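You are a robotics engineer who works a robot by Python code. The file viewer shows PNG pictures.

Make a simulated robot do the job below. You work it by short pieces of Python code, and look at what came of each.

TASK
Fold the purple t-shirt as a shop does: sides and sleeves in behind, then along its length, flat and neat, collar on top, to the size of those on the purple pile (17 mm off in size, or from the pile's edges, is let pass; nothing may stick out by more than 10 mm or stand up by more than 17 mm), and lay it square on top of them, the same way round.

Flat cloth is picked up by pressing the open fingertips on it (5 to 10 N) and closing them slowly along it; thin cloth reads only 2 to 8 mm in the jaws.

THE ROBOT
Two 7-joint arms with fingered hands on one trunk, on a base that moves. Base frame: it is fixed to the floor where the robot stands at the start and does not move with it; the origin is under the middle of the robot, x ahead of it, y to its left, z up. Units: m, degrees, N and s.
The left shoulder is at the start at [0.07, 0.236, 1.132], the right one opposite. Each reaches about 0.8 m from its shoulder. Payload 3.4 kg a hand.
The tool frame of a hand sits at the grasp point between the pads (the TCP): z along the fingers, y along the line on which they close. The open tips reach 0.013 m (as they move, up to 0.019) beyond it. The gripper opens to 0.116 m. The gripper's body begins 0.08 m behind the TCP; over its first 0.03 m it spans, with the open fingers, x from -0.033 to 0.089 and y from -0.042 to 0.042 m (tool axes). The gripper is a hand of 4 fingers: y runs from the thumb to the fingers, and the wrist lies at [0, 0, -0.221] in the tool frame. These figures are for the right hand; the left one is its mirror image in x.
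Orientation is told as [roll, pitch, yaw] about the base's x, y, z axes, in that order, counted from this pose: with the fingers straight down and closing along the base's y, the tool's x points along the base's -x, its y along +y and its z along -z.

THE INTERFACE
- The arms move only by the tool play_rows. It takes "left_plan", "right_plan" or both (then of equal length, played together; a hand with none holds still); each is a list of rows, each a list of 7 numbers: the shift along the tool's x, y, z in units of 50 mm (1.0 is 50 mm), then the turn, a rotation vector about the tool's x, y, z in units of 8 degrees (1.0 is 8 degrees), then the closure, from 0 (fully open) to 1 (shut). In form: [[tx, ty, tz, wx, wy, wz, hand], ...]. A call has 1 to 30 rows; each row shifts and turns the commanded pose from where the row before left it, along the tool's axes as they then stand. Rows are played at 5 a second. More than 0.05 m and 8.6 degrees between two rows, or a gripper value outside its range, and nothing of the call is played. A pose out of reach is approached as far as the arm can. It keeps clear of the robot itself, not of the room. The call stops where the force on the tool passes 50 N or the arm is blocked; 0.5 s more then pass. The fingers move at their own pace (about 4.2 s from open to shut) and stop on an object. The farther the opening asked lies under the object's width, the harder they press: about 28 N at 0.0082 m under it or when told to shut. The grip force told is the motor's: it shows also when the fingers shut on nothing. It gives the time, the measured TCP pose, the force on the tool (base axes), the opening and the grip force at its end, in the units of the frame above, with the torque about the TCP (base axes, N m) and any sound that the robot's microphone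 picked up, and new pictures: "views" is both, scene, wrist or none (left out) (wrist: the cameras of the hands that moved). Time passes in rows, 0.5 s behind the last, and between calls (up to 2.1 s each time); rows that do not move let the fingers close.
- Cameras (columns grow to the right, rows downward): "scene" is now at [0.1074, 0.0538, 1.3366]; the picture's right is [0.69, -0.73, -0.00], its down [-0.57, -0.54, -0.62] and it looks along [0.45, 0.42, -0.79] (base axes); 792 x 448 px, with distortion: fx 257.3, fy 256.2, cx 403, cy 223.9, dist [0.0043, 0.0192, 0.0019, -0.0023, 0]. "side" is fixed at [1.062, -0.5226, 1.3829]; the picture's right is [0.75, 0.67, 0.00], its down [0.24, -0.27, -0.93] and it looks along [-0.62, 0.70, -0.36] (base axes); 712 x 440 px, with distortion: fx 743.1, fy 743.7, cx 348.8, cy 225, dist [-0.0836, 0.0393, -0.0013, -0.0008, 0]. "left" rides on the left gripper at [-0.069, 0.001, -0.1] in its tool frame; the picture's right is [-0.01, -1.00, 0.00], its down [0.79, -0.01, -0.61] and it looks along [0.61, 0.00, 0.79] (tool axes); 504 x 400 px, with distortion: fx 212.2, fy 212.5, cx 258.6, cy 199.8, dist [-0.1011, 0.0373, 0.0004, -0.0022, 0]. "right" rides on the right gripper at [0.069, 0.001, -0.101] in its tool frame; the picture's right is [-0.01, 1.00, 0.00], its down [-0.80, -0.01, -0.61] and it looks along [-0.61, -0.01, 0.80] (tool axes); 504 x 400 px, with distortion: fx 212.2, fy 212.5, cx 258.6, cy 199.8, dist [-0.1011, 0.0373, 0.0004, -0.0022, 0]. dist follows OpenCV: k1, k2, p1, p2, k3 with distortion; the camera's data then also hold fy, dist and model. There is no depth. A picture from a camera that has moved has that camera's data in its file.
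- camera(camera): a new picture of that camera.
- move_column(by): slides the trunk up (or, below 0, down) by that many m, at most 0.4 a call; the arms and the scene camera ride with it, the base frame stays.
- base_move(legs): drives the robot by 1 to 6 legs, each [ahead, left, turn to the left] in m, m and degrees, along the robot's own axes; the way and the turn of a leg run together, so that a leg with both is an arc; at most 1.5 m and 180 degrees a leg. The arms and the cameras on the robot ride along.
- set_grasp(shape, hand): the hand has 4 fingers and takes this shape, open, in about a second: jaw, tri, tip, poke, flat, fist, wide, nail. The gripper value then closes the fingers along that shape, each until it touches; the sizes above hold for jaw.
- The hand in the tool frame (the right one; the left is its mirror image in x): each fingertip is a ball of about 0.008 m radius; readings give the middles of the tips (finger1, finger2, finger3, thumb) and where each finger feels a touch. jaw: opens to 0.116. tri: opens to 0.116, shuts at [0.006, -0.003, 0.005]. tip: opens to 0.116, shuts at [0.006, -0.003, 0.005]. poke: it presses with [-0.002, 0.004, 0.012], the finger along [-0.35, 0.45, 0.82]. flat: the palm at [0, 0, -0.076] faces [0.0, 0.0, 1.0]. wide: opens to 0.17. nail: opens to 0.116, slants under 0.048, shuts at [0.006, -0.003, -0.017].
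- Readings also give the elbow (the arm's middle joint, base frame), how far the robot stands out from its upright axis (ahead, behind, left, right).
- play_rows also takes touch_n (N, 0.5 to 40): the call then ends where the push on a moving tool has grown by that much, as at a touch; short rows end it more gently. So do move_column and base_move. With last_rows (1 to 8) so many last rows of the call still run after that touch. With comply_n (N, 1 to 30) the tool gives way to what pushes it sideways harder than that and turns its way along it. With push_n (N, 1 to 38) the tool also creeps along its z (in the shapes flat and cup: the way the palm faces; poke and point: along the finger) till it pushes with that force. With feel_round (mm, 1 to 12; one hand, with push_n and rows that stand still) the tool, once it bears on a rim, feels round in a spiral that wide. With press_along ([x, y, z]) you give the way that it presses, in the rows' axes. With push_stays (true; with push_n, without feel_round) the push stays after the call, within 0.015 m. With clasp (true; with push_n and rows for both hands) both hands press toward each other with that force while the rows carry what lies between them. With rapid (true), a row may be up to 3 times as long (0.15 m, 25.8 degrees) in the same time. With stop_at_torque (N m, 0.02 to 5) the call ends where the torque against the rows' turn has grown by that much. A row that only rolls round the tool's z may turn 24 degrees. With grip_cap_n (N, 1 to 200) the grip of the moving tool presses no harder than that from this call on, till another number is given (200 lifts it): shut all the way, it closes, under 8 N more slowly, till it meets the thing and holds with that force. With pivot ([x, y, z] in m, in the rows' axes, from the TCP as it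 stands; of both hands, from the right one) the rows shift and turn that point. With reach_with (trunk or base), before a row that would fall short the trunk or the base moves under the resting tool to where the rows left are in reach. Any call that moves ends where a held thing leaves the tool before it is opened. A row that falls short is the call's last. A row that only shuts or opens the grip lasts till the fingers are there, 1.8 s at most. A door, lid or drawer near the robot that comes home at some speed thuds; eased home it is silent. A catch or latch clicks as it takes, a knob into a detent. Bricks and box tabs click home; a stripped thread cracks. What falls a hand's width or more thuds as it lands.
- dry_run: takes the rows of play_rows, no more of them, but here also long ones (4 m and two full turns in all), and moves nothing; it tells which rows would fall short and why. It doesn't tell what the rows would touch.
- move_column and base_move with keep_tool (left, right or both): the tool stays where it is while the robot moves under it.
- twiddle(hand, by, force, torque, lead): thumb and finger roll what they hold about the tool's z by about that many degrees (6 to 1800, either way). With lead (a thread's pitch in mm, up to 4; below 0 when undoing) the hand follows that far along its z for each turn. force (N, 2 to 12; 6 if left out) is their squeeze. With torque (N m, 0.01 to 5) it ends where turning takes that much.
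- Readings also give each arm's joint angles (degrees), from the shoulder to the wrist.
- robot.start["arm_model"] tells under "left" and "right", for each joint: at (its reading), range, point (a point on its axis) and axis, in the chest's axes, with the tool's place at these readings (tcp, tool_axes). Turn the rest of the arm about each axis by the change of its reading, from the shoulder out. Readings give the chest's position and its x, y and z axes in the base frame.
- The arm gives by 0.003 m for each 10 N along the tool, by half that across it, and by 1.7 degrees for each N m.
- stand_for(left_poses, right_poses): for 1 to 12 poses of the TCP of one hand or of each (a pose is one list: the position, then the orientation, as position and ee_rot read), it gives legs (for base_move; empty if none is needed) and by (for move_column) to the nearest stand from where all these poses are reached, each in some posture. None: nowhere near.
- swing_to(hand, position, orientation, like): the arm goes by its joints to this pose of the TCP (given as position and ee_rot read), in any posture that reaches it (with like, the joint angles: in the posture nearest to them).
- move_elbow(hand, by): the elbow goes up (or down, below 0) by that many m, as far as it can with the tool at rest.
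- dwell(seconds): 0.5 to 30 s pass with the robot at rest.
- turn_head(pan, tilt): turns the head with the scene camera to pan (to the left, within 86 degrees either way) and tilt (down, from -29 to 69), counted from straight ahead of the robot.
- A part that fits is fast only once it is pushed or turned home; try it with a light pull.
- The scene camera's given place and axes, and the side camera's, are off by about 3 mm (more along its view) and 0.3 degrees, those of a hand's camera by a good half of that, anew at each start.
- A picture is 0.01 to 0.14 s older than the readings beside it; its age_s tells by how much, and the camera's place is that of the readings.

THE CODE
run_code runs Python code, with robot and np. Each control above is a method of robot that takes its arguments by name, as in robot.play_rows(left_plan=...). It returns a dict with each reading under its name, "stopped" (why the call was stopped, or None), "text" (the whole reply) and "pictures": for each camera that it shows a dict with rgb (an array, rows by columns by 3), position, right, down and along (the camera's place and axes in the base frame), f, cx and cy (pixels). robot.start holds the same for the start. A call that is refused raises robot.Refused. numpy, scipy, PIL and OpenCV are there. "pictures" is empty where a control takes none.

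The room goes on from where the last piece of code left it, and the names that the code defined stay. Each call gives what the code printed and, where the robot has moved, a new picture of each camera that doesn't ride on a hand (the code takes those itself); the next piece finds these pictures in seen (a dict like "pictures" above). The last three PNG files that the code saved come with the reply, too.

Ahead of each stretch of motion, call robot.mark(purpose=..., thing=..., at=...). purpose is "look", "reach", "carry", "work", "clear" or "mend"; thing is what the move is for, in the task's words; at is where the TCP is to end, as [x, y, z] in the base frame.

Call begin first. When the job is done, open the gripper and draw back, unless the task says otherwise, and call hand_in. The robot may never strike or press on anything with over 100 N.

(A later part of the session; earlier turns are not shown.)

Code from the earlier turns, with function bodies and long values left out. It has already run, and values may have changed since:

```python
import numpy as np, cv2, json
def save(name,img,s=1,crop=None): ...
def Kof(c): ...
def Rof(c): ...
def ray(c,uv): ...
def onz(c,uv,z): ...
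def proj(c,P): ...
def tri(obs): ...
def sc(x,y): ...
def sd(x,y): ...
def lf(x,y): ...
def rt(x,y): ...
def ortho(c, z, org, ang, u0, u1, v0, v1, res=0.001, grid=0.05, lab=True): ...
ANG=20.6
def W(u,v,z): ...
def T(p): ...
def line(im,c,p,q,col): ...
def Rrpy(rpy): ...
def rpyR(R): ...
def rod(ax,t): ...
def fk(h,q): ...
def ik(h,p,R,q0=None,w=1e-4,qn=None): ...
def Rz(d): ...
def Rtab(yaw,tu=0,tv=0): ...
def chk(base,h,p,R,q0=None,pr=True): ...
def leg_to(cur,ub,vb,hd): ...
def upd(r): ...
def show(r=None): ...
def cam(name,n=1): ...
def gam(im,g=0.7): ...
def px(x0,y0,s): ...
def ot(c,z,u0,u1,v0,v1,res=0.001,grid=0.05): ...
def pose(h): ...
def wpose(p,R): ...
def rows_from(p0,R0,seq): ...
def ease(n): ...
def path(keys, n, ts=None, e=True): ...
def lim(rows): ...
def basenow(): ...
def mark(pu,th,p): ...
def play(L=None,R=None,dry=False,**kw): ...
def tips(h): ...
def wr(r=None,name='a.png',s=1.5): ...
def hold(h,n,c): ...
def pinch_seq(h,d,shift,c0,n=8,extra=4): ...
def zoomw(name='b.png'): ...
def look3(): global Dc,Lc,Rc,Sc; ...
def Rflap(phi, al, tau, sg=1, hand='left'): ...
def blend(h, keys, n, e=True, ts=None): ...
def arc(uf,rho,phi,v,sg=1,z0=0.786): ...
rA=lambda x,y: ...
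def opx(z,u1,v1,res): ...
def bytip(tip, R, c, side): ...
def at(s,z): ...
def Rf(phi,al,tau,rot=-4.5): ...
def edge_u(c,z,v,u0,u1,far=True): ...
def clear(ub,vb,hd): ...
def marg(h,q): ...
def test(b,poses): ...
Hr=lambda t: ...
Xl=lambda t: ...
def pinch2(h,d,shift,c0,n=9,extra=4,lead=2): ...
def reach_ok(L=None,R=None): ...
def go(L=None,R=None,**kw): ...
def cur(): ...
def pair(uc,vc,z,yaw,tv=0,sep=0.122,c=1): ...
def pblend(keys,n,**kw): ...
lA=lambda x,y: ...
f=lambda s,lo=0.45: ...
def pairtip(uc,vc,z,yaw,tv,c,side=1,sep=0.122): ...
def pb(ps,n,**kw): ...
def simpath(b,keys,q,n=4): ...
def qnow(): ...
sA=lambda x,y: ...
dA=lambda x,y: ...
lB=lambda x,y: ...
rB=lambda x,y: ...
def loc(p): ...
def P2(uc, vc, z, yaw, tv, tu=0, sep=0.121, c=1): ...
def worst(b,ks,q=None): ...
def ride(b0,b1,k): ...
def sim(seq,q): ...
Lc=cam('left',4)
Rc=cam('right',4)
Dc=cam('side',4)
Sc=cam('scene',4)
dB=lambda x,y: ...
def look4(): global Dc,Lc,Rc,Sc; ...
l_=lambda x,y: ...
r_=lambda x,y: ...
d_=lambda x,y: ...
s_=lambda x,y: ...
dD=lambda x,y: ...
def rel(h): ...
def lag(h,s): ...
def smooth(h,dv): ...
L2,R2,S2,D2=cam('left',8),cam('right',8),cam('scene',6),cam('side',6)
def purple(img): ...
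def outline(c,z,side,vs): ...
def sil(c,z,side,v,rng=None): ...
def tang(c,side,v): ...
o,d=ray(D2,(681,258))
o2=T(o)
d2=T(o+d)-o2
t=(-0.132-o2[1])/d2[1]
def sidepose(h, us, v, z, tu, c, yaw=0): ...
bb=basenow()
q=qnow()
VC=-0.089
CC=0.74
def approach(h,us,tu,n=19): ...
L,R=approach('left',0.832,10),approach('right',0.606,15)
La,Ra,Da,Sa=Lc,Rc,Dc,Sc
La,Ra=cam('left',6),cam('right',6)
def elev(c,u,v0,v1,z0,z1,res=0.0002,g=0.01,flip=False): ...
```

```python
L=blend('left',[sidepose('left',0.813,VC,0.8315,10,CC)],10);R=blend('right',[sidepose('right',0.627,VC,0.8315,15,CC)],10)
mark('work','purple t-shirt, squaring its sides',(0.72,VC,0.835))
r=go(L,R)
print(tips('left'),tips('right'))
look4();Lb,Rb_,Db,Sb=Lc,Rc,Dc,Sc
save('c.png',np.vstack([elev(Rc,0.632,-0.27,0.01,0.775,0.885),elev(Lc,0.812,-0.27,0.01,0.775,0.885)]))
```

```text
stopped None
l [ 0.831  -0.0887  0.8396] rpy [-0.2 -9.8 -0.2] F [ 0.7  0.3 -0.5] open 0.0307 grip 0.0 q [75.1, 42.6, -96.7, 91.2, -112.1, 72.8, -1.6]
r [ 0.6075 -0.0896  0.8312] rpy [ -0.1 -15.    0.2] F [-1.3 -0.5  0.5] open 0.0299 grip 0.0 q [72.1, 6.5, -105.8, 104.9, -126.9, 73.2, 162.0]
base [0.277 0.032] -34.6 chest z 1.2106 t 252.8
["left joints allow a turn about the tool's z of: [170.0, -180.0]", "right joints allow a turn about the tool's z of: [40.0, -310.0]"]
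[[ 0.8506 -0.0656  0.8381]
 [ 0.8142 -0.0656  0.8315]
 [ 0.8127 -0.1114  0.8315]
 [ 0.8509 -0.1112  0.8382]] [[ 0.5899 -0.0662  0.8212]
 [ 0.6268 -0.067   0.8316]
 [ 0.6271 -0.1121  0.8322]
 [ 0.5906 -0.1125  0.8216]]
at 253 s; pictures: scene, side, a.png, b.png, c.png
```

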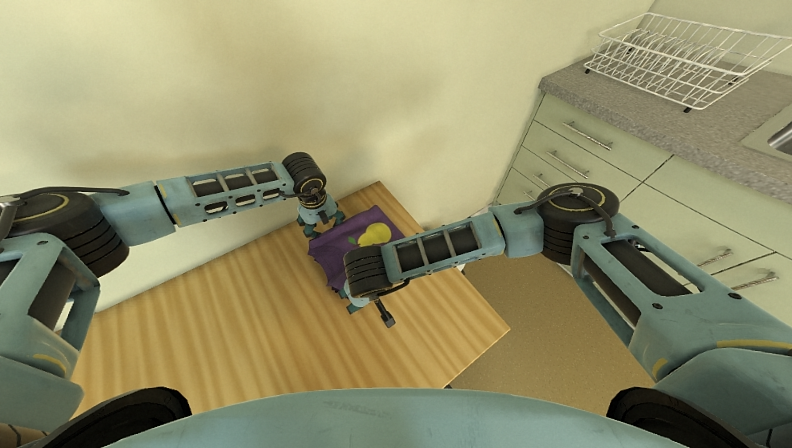

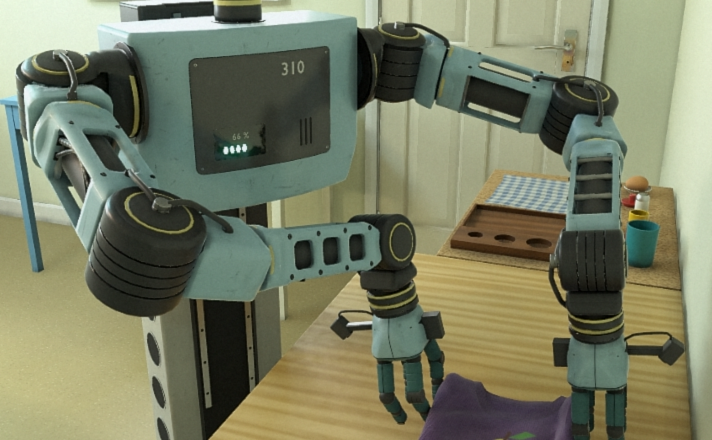

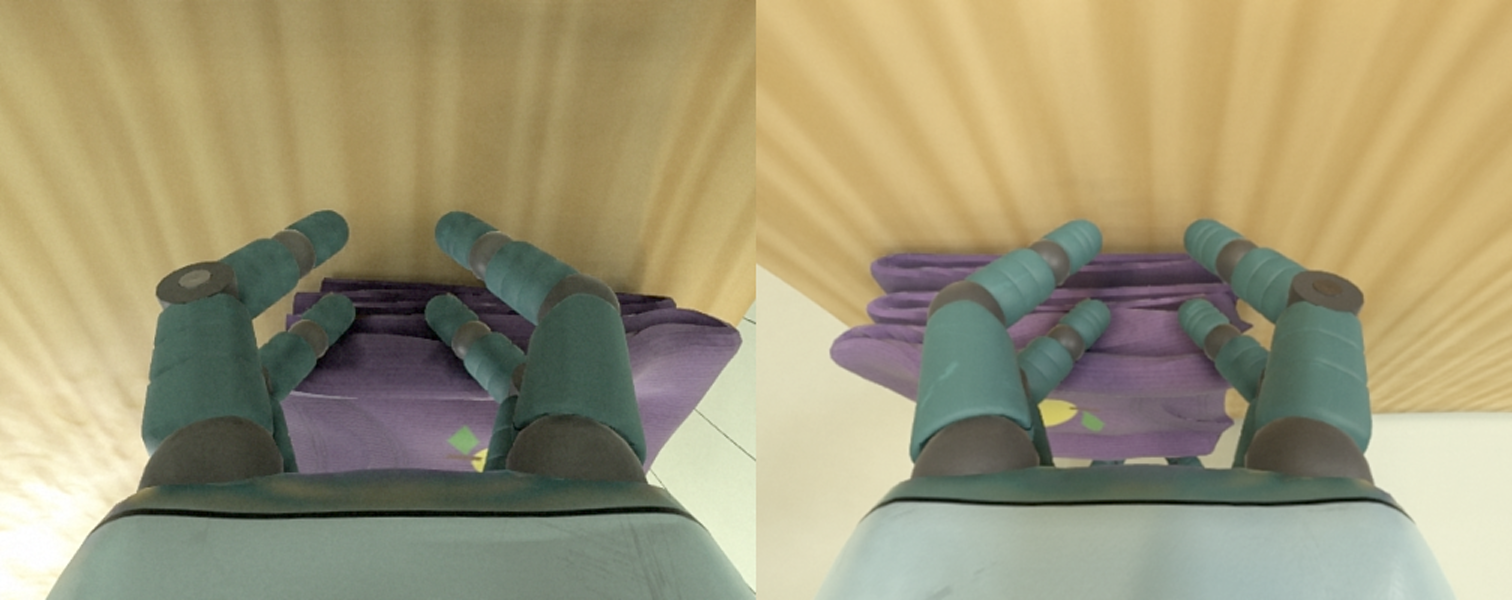

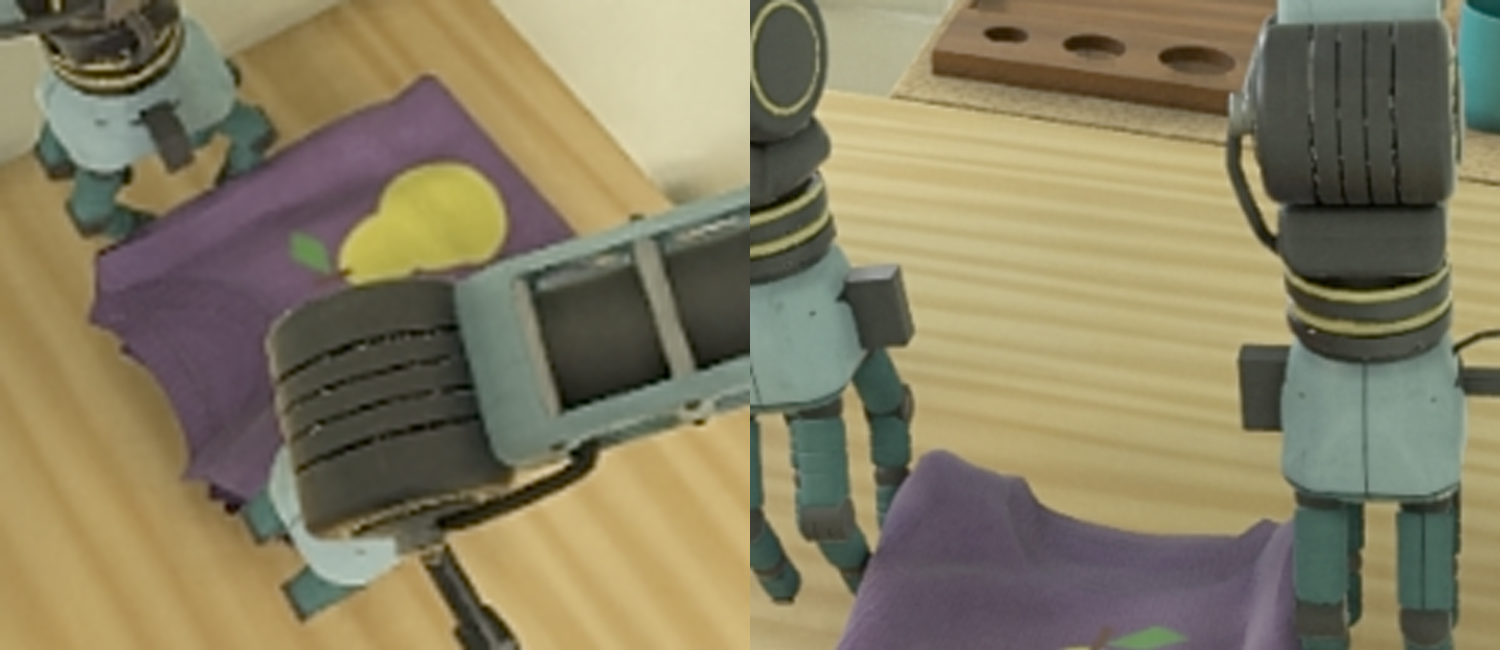

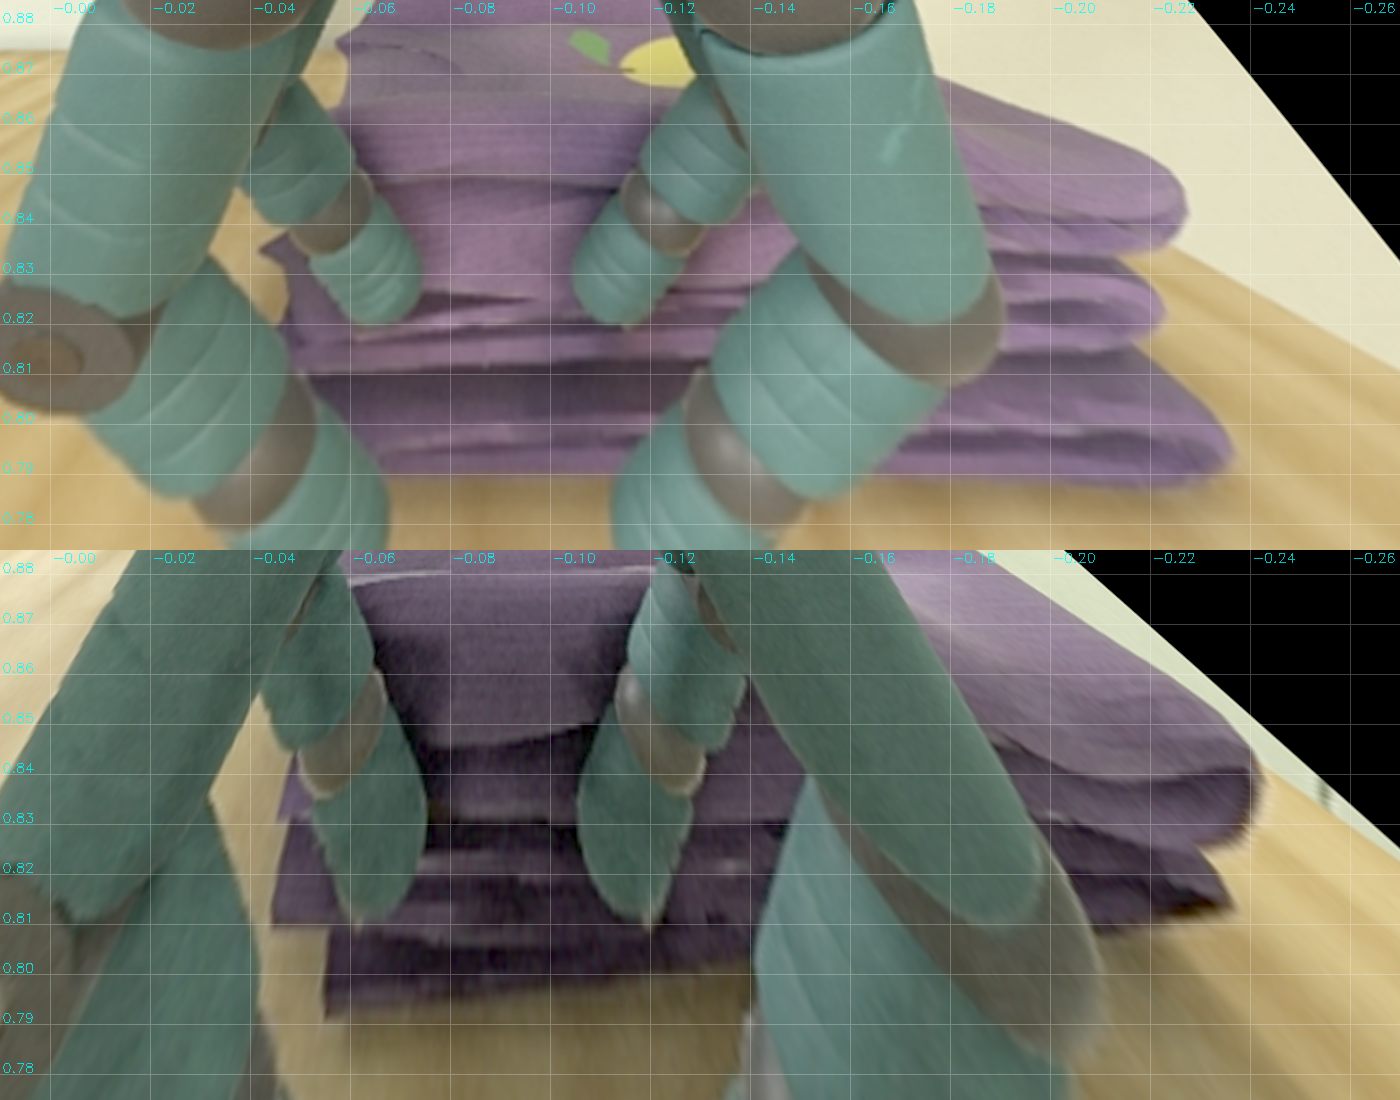

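```python
L=blend('left',[sidepose('left',0.832,VC,0.831,10,CC)],7);R=blend('right',[sidepose('right',0.606,VC,0.831,15,CC)],7)
mark('clear','purple t-shirt',(0.718,VC,0.835))
r=go(L,R)
look4();Lb,Rb_,Db,Sb=cam('left',6),cam('right',6),cam('side',4),cam('scene',4)
save('a.png',np.vstack([elev(Ra,0.632,-0.27,0.01,0.795,0.885),elev(Rb_,0.632,-0.27,0.01,0.795,0.885)]))
save('b.png',np.vstack([elev(La,0.812,-0.27,0.01,0.795,0.885),elev(Lb,0.812,-0.27,0.01,0.795,0.885)]))
save('c.png',np.vstack([cv2.resize(gam(c['rgb'][365:440,410:610],0.65),None,fx=7,fy=7,interpolation=cv2.INTER_CUBIC) for c in(Da,Db)]))
```

```text
stopped None
l [ 0.8493 -0.0887  0.84  ] rpy [ 0.2 -9.8  0.3] F [-0.8 -0.4 -0.2] open 0.0307 grip 0.1 q [75.2, 41.4, -96.2, 86.7, -110.9, 72.7, -4.6]
r [ 0.5867 -0.089   0.8311] rpy [ -0.1 -15.   -0.3] F [-0.4  0.   0.4] open 0.0299 grip 0.0 q [71.6, 8.3, -106.8, 109.6, -129.1, 74.7, 165.5]
base [0.277 0.032] -34.6 chest z 1.2106 t 254.8
["left joints allow a turn about the tool's z of: [170.0, -180.0]", "right joints allow a turn about the tool's z of: [40.0, -260.0]"]
at 255 s; pictures: scene, side, a.png, b.png, c.png
```

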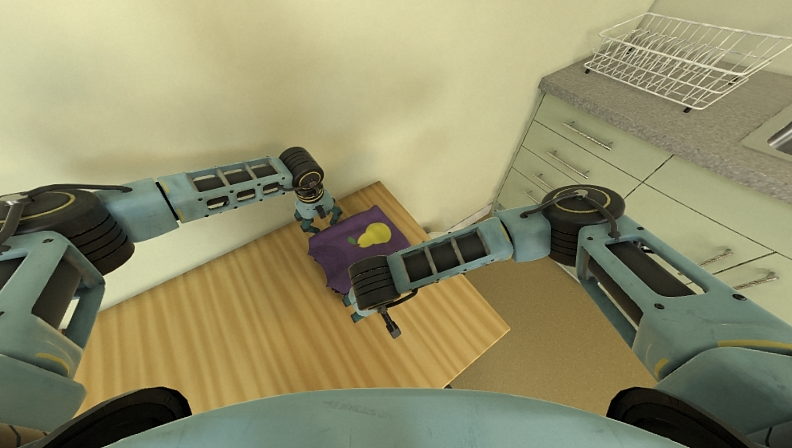

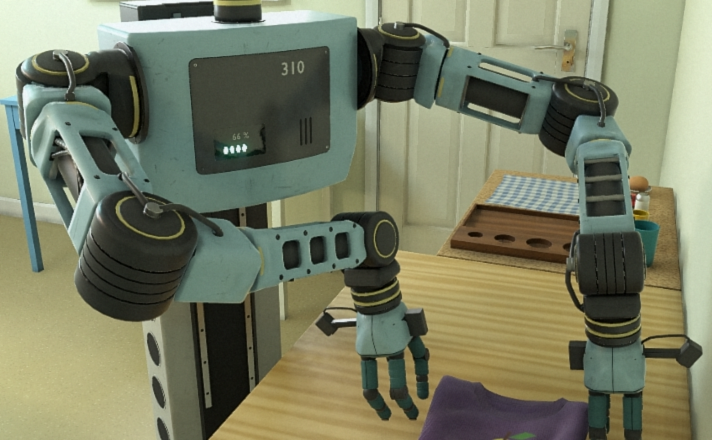

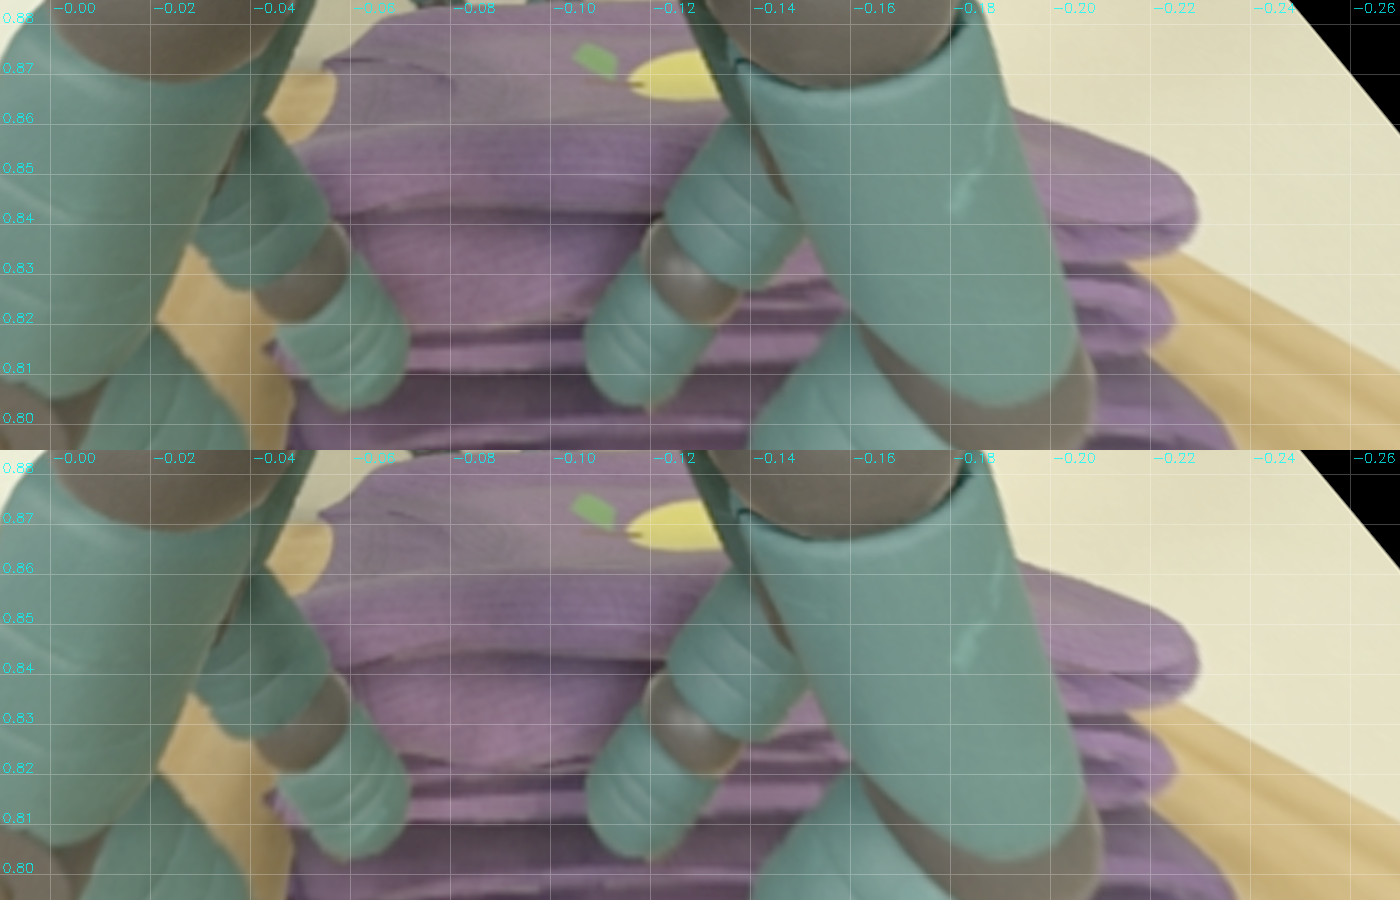

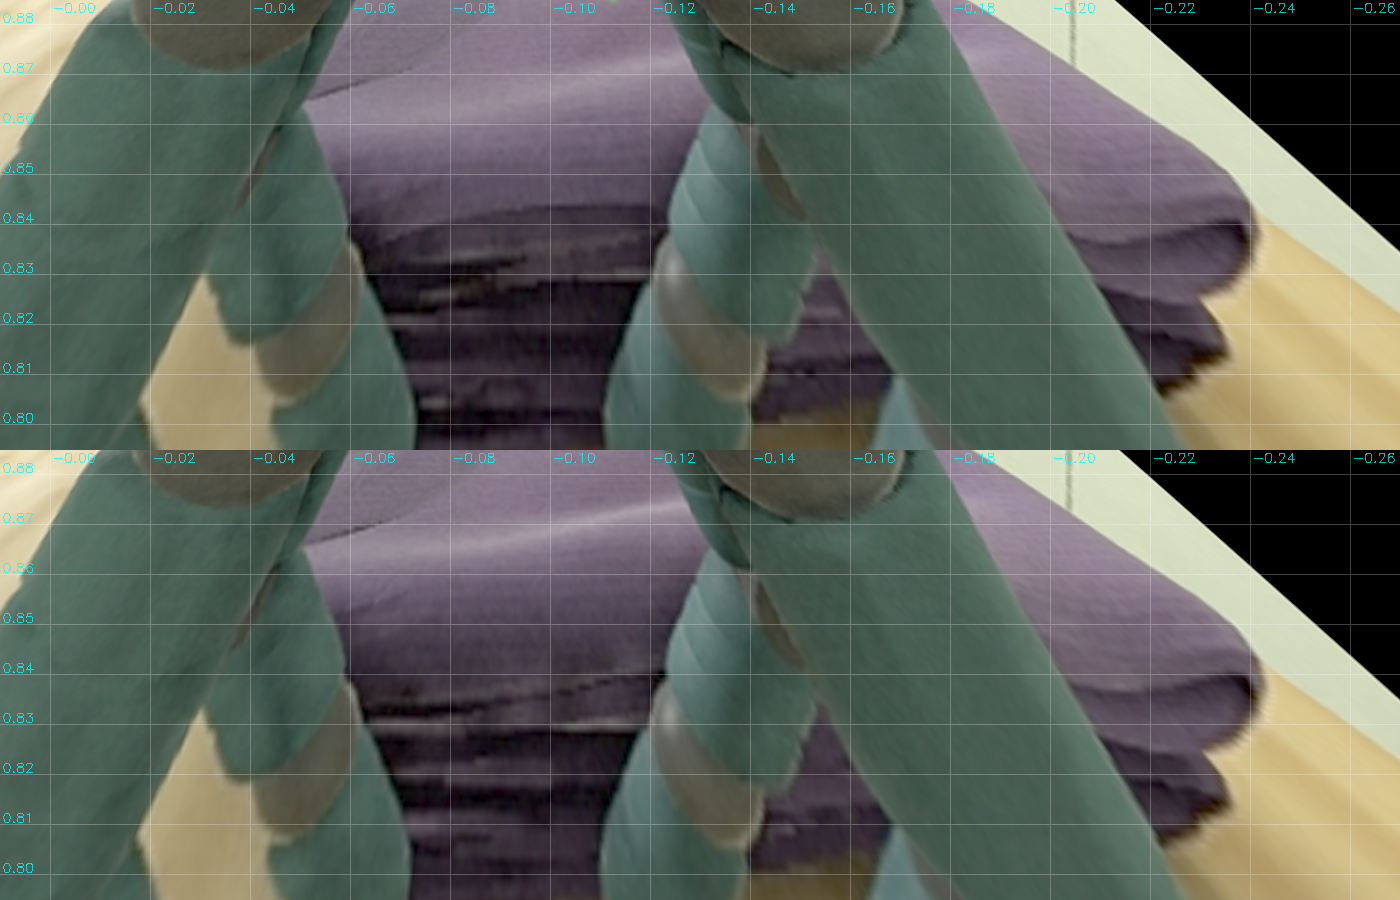

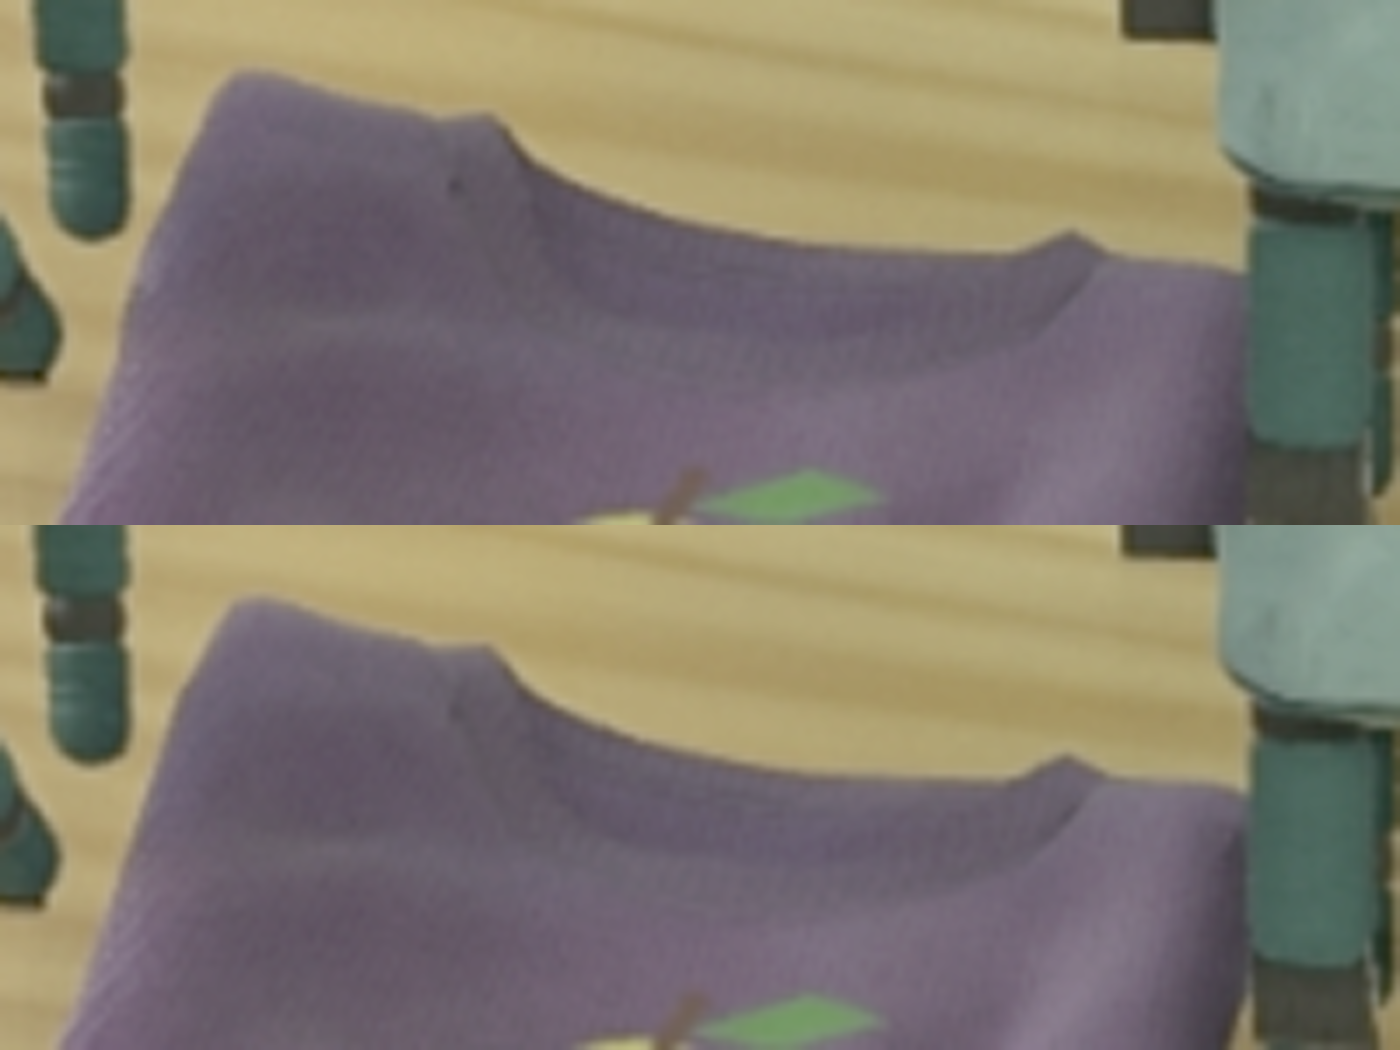

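```python
def rowedge(c,y,side):
    im=c['rgb'][y].astype(float);dd=im[:,1]-im[:,2]
    xs=np.arange(405,470) if side=='near' else np.arange(605,560,-1)
    s=dd[xs];pur=(s<-3)&(im[xs,0]>im[xs,1]+2)
    if not pur.any(): return np.nan
    i=np.argmax(pur);lo=s[min(i+2,len(s)-1)];hi=s[max(i-4,0)];th=(lo+hi)/2
    for j in range(max(i-4,0),i+3):
        if s[j]>=th>s[j+1]: return xs[j]+(xs[j+1]-xs[j])*(s[j]-th)/(s[j]-s[j+1])
    return xs[i]
for y in range(386,440,6):
    out=[]
    for c in(D2,Db):
        x=rowedge(c,y,'near');out.append((round(float(x),1),T(onz(c,(x,y),0.832)).round(4)[:2].tolist(),T(onz(c,(x,y),0.85)).round(4)[:2].tolist()))
    print(y,out)
for y in range(408,440,5):
    out=[]
    for c in(D2,Db):
        x=rowedge(c,y,'far');out.append((round(float(x),1),T(onz(c,(x,y),0.842)).round(4)[:2].tolist()) if x==x else None)
    print(y,out)
save('a.png',np.hstack([gam(c['rgb'][190:300,150:330],0.55) for c in(Ra,Rb_)]),4)
save('b.png',np.hstack([cv2.resize(gam(c['rgb'][370:440,412:472],0.65),None,fx=12,fy=12,interpolation=cv2.INTER_CUBIC) for c in(Da,Db)]))
```

```text
386 [(436.4, [0.6177, -0.0458], [0.624, -0.0725]), (437.1, [0.6186, -0.0455], [0.6249, -0.0722])]
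392 [(434.1, [0.6185, -0.0604], [0.6248, -0.0866]), (434.2, [0.6187, -0.0603], [0.6249, -0.0866])]
398 [(430.8, [0.6182, -0.075], [0.6245, -0.1008]), (432.1, [0.6198, -0.0744], [0.626, -0.1002])]
404 [(428.6, [0.6192, -0.0888], [0.6254, -0.1141]), (430.1, [0.6209, -0.0882], [0.6271, -0.1135])]
410 [(427.0, [0.6207, -0.1021], [0.6269, -0.1269]), (428.3, [0.6223, -0.1015], [0.6284, -0.1264])]
416 [(426.0, [0.623, -0.1147], [0.6291, -0.1391]), (426.3, [0.6233, -0.1146], [0.6294, -0.139])]
422 [(423.9, [0.624, -0.1274], [0.63, -0.1515]), (423.9, [0.624, -0.1274], [0.6301, -0.1515])]
428 [(421.9, [0.625, -0.1399], [0.631, -0.1635]), (422.0, [0.6251, -0.1398], [0.6312, -0.1635])]
434 [(419.8, [0.6259, -0.1521], [0.6319, -0.1753]), (419.8, [0.6259, -0.1521], [0.6319, -0.1753])]
408 [(590.9, [0.8143, -0.0411]), (587.5, [0.8103, -0.0426])]
413 [(592.3, [0.8168, -0.0514]), (587.4, [0.811, -0.0535])]
418 [(592.1, [0.8173, -0.0621]), (587.2, [0.8117, -0.0641])]
423 [(590.7, [0.8166, -0.0731]), (587.9, [0.8133, -0.0743])]
428 [(589.8, [0.8163, -0.0837]), (587.5, [0.8137, -0.0846])]
433 [(588.9, [0.8161, -0.094]), (586.1, [0.813, -0.0951])]
438 [(587.9, [0.8158, -0.1042]), (585.2, [0.8128, -0.1053])]
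at 255 s; pictures: a.png, b.png
```

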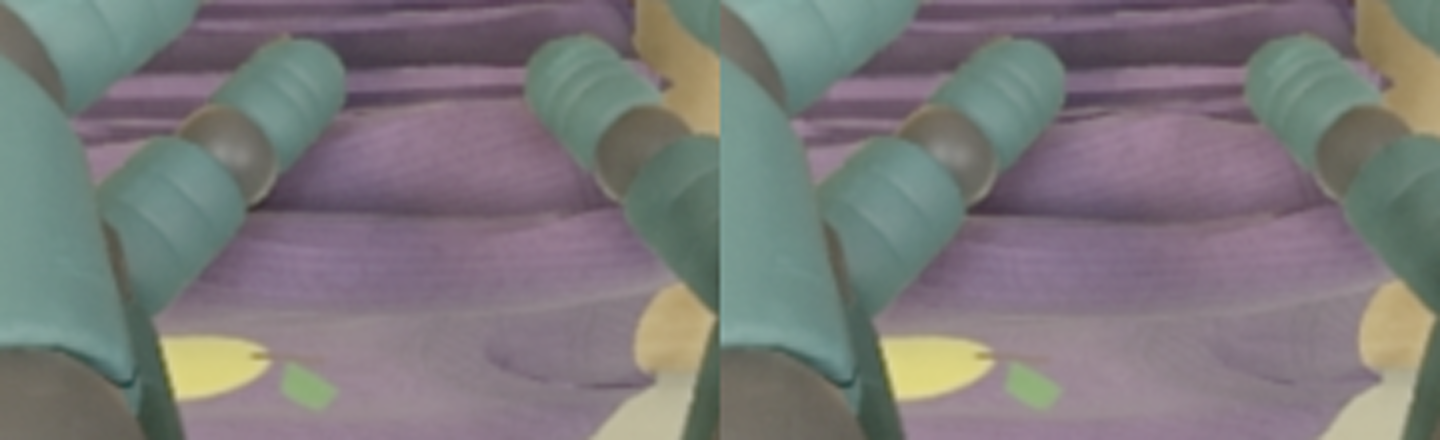

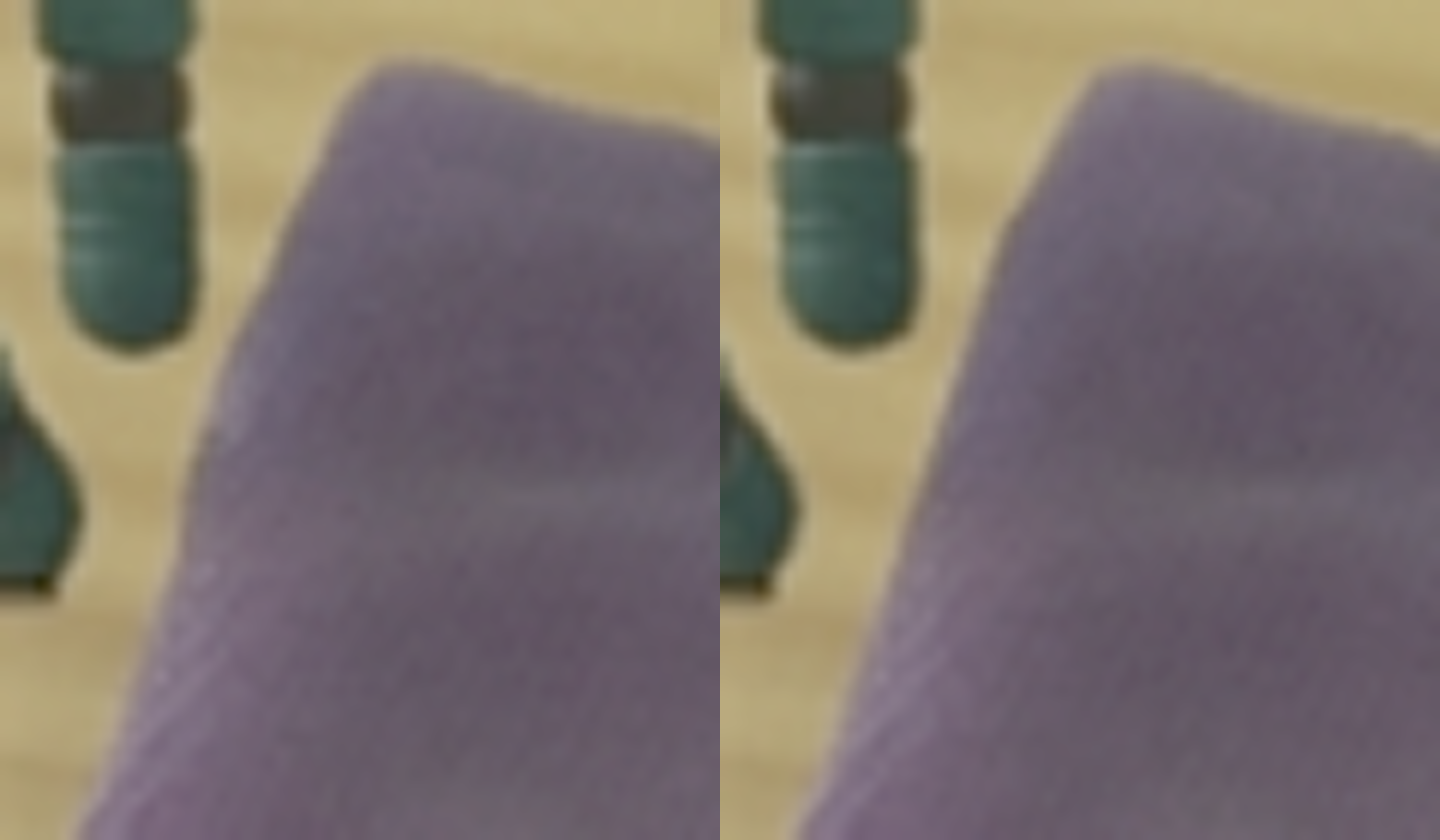

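```python
VC2=-0.075;C2=0.83
ks=[sidepose('right',0.610,VC2,0.8315,15,C2),sidepose('right',0.623,VC2,0.8315,15,C2),sidepose('right',0.6365,VC2,0.832,15,C2)]
R=blend('right',ks,14,ts=[0,0.33,0.62,1])
R=[(a,b_,min(C2,CC+0.045*(i+1))) for i,(a,b_,c) in enumerate(R)]
mark('work','purple t-shirt, tucking in its near side',tuple(ks[-1][0]))
r=go(None,R)
print(tips('right'))
look4()
save('c.png',np.vstack([elev(Rc,0.64,-0.27,0.01,0.795,0.885),elev(Lc,0.812,-0.27,0.01,0.795,0.885)]))
```

```text
stopped None
l [ 0.8494 -0.0887  0.84  ] rpy [ 0.2 -9.8  0.2] F [-0.9 -0.2 -0.6] open 0.0307 grip 0.0 q [75.2, 41.4, -96.2, 86.7, -110.9, 72.7, -4.7]
r [ 0.6162 -0.0749  0.8318] rpy [  0.3 -15.2   0.1] F [-1.  -0.1  1.5] open 0.02 grip 0.0 q [70.9, 3.6, -104.8, 102.0, -127.1, 73.6, 161.7]
base [0.277 0.032] -34.6 chest z 1.2106 t 258.1
["right joints allow a turn about the tool's z of: [40.0, -330.0]"]
[[ 0.5985 -0.0582  0.8216]
 [ 0.6358 -0.0563  0.8334]
 [ 0.635  -0.0928  0.8333]
 [ 0.6001 -0.093   0.8217]]
at 258 s; pictures: scene, side, a.png, b.png, c.png
```

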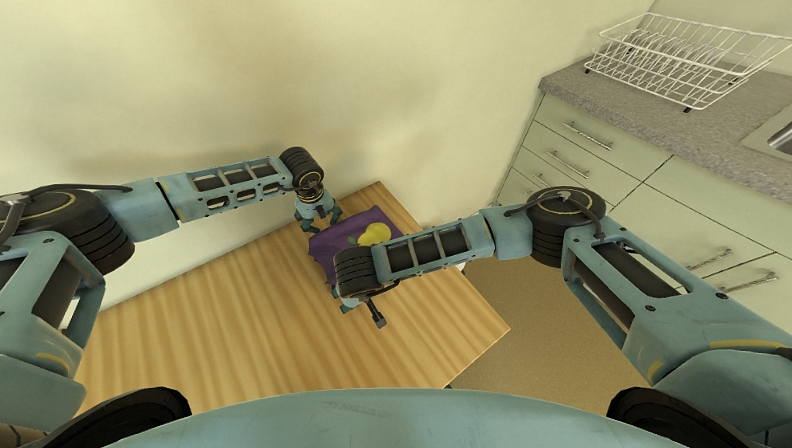

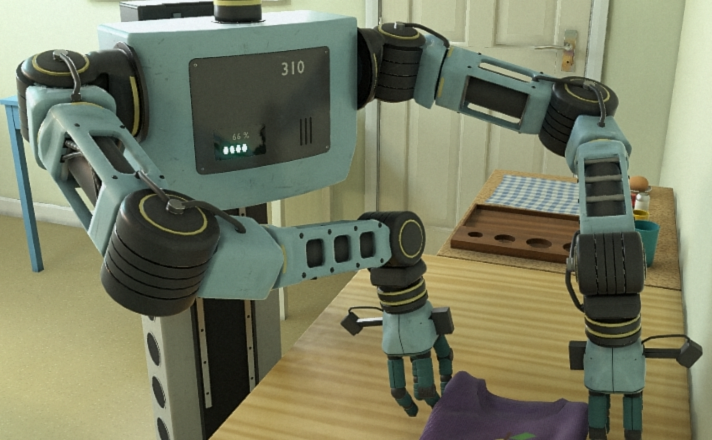

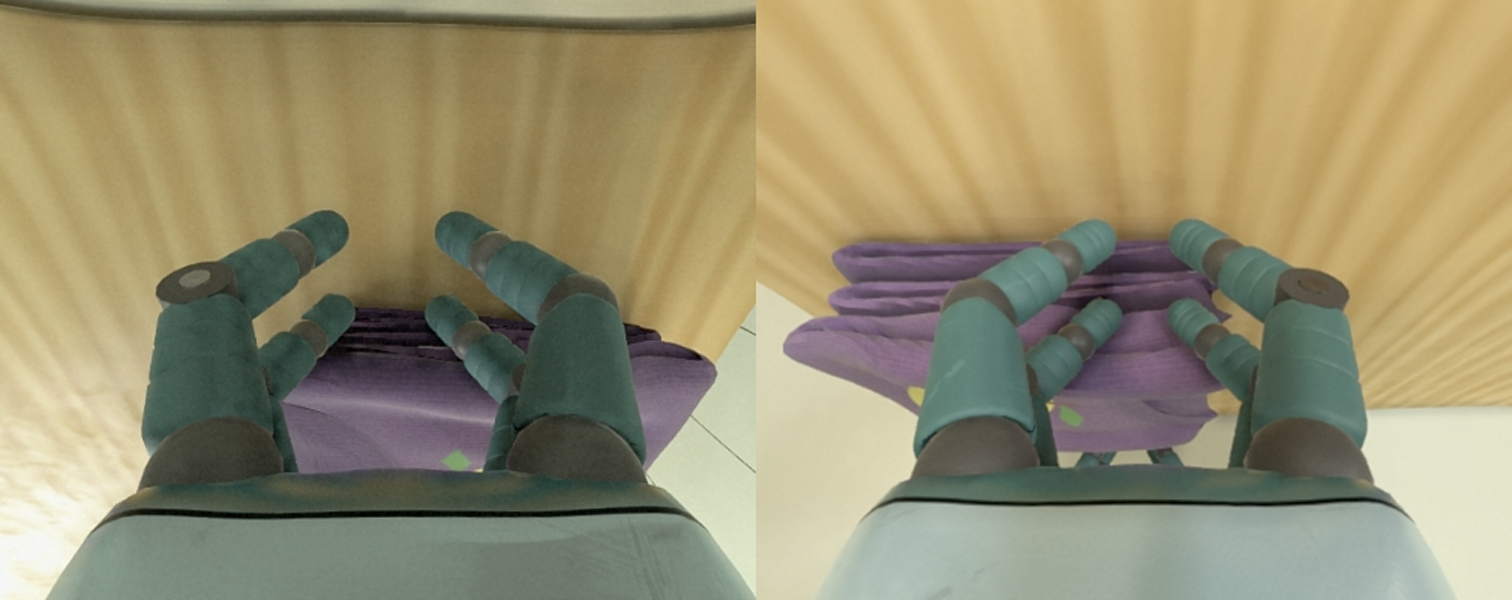

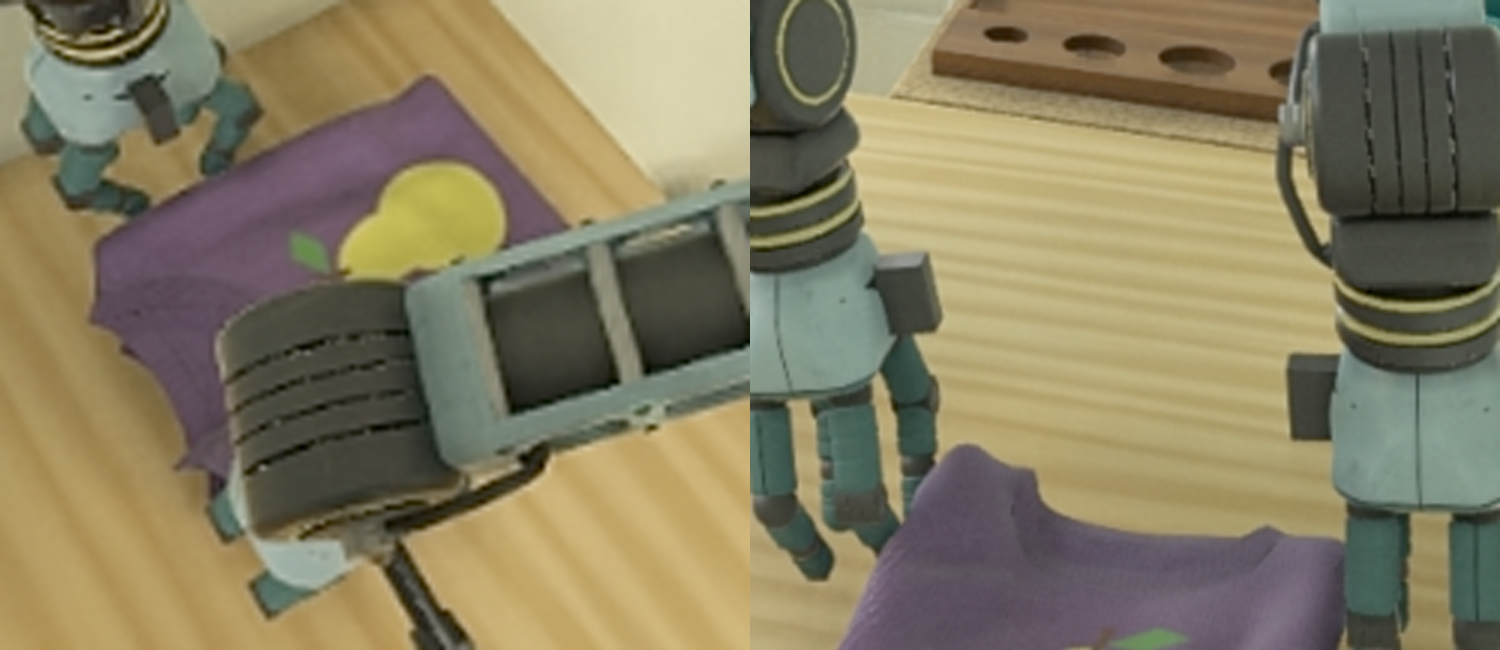

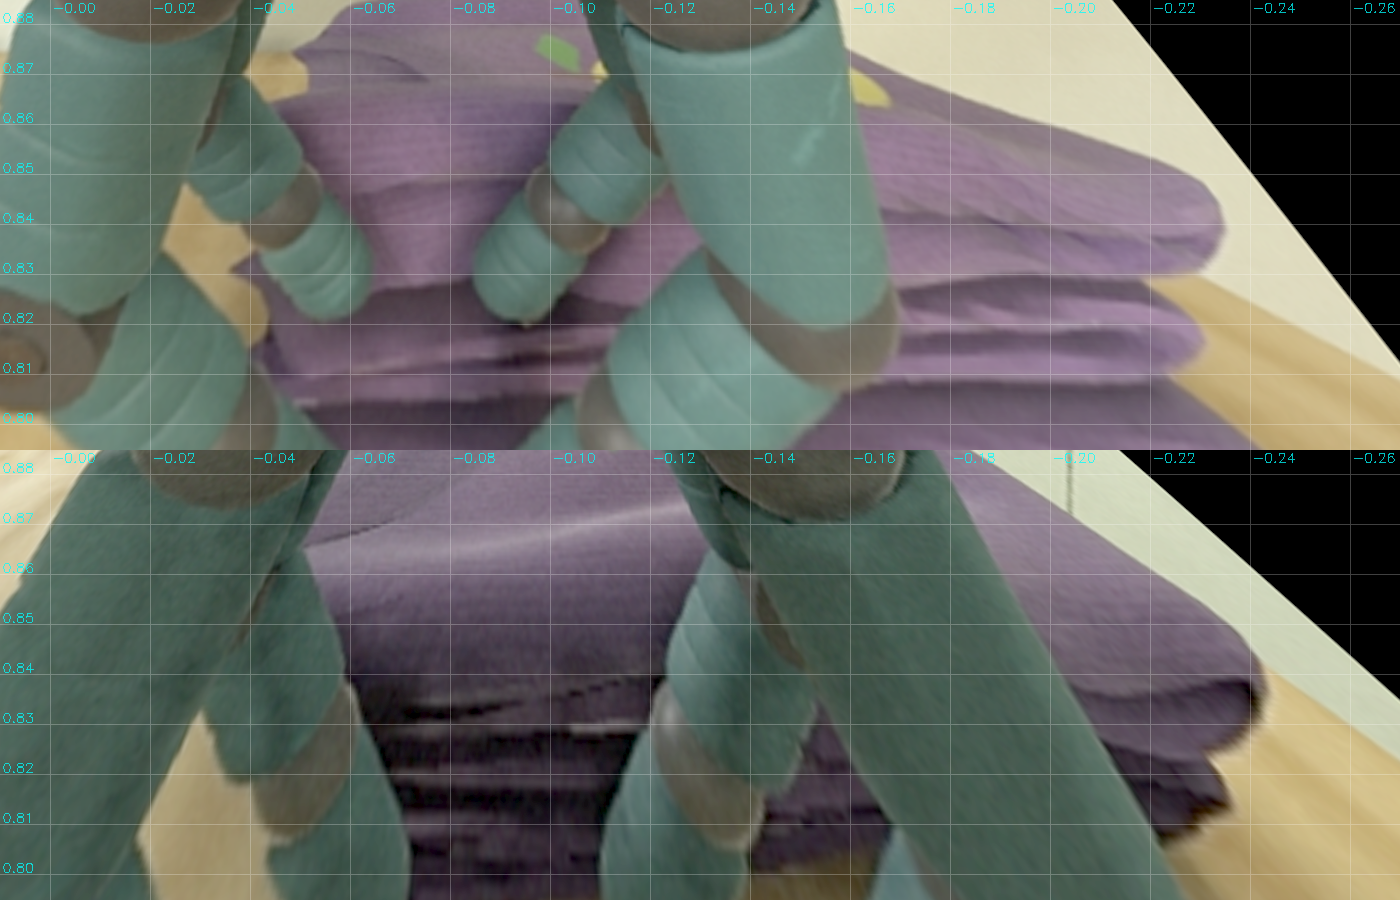

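```python
print([l for l in r['text'].split('\n') if 'touch' in l])
R=blend('right',[sidepose('right',0.620,VC2,0.833,15,C2),sidepose('right',0.609,-0.078,0.842,14,C2)],8)
mark('clear','purple t-shirt',tuple(R[-1][0]))
r=go(None,R)
look4();Le,Re,De,Se=cam('left',6),cam('right',6),cam('side',4),cam('scene',4)
save('a.png',np.vstack([elev(Rb_,0.632,-0.27,0.01,0.795,0.885),elev(Re,0.632,-0.27,0.01,0.795,0.885)]))
save('c.png',np.vstack([cv2.resize(gam(c['rgb'][365:440,410:610],0.65),None,fx=7,fy=7,interpolation=cv2.INTER_CUBIC) for c in(Db,De)]))
for y in range(386,440,6):
    out=[]
    for c in(Db,De):
        x=rowedge(c,y,'near');out.append((round(float(x),1),T(onz(c,(x,y),0.85)).round(4)[:2].tolist()) if x==x else None)
    print(y,out)
```

```text
['right_touch: [-, -, [-0.0142, -0.0192, 0.0142], -]']
stopped None
l [ 0.8494 -0.0887  0.84  ] rpy [ 0.2 -9.8  0.2] F [-0.8 -0.  -0.9] open 0.0307 grip 0.2 q [75.2, 41.4, -96.2, 86.7, -110.9, 72.6, -4.7]
r [ 0.5904 -0.0776  0.842 ] rpy [ -0.2 -14.1   0.2] F [-0.3 -0.3  1. ] open 0.02 grip 0.0 q [72.4, 5.8, -105.3, 108.4, -126.4, 76.2, 165.0]
base [0.277 0.032] -34.6 chest z 1.2109 t 260.2
["right joints allow a turn about the tool's z of: [40.0, -330.0]"]
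386 [(437.1, [0.6249, -0.0722]), (438.5, [0.6266, -0.0715])]
392 [(434.2, [0.6249, -0.0866]), (435.8, [0.6269, -0.0858])]
398 [(432.1, [0.626, -0.1002]), (434.0, [0.6282, -0.0994])]
404 [(430.1, [0.6271, -0.1135]), (431.4, [0.6286, -0.1129])]
410 [(428.3, [0.6284, -0.1264]), (428.8, [0.6289, -0.1262])]
416 [(426.3, [0.6294, -0.139]), (426.7, [0.6298, -0.1388])]
422 [(423.9, [0.6301, -0.1515]), (424.5, [0.6307, -0.1512])]
428 [(422.0, [0.6312, -0.1635]), (422.4, [0.6316, -0.1633])]
434 [(419.8, [0.6319, -0.1753]), (420.3, [0.6324, -0.1751])]
at 260 s; pictures: scene, side, b.png, a.png, c.png
```

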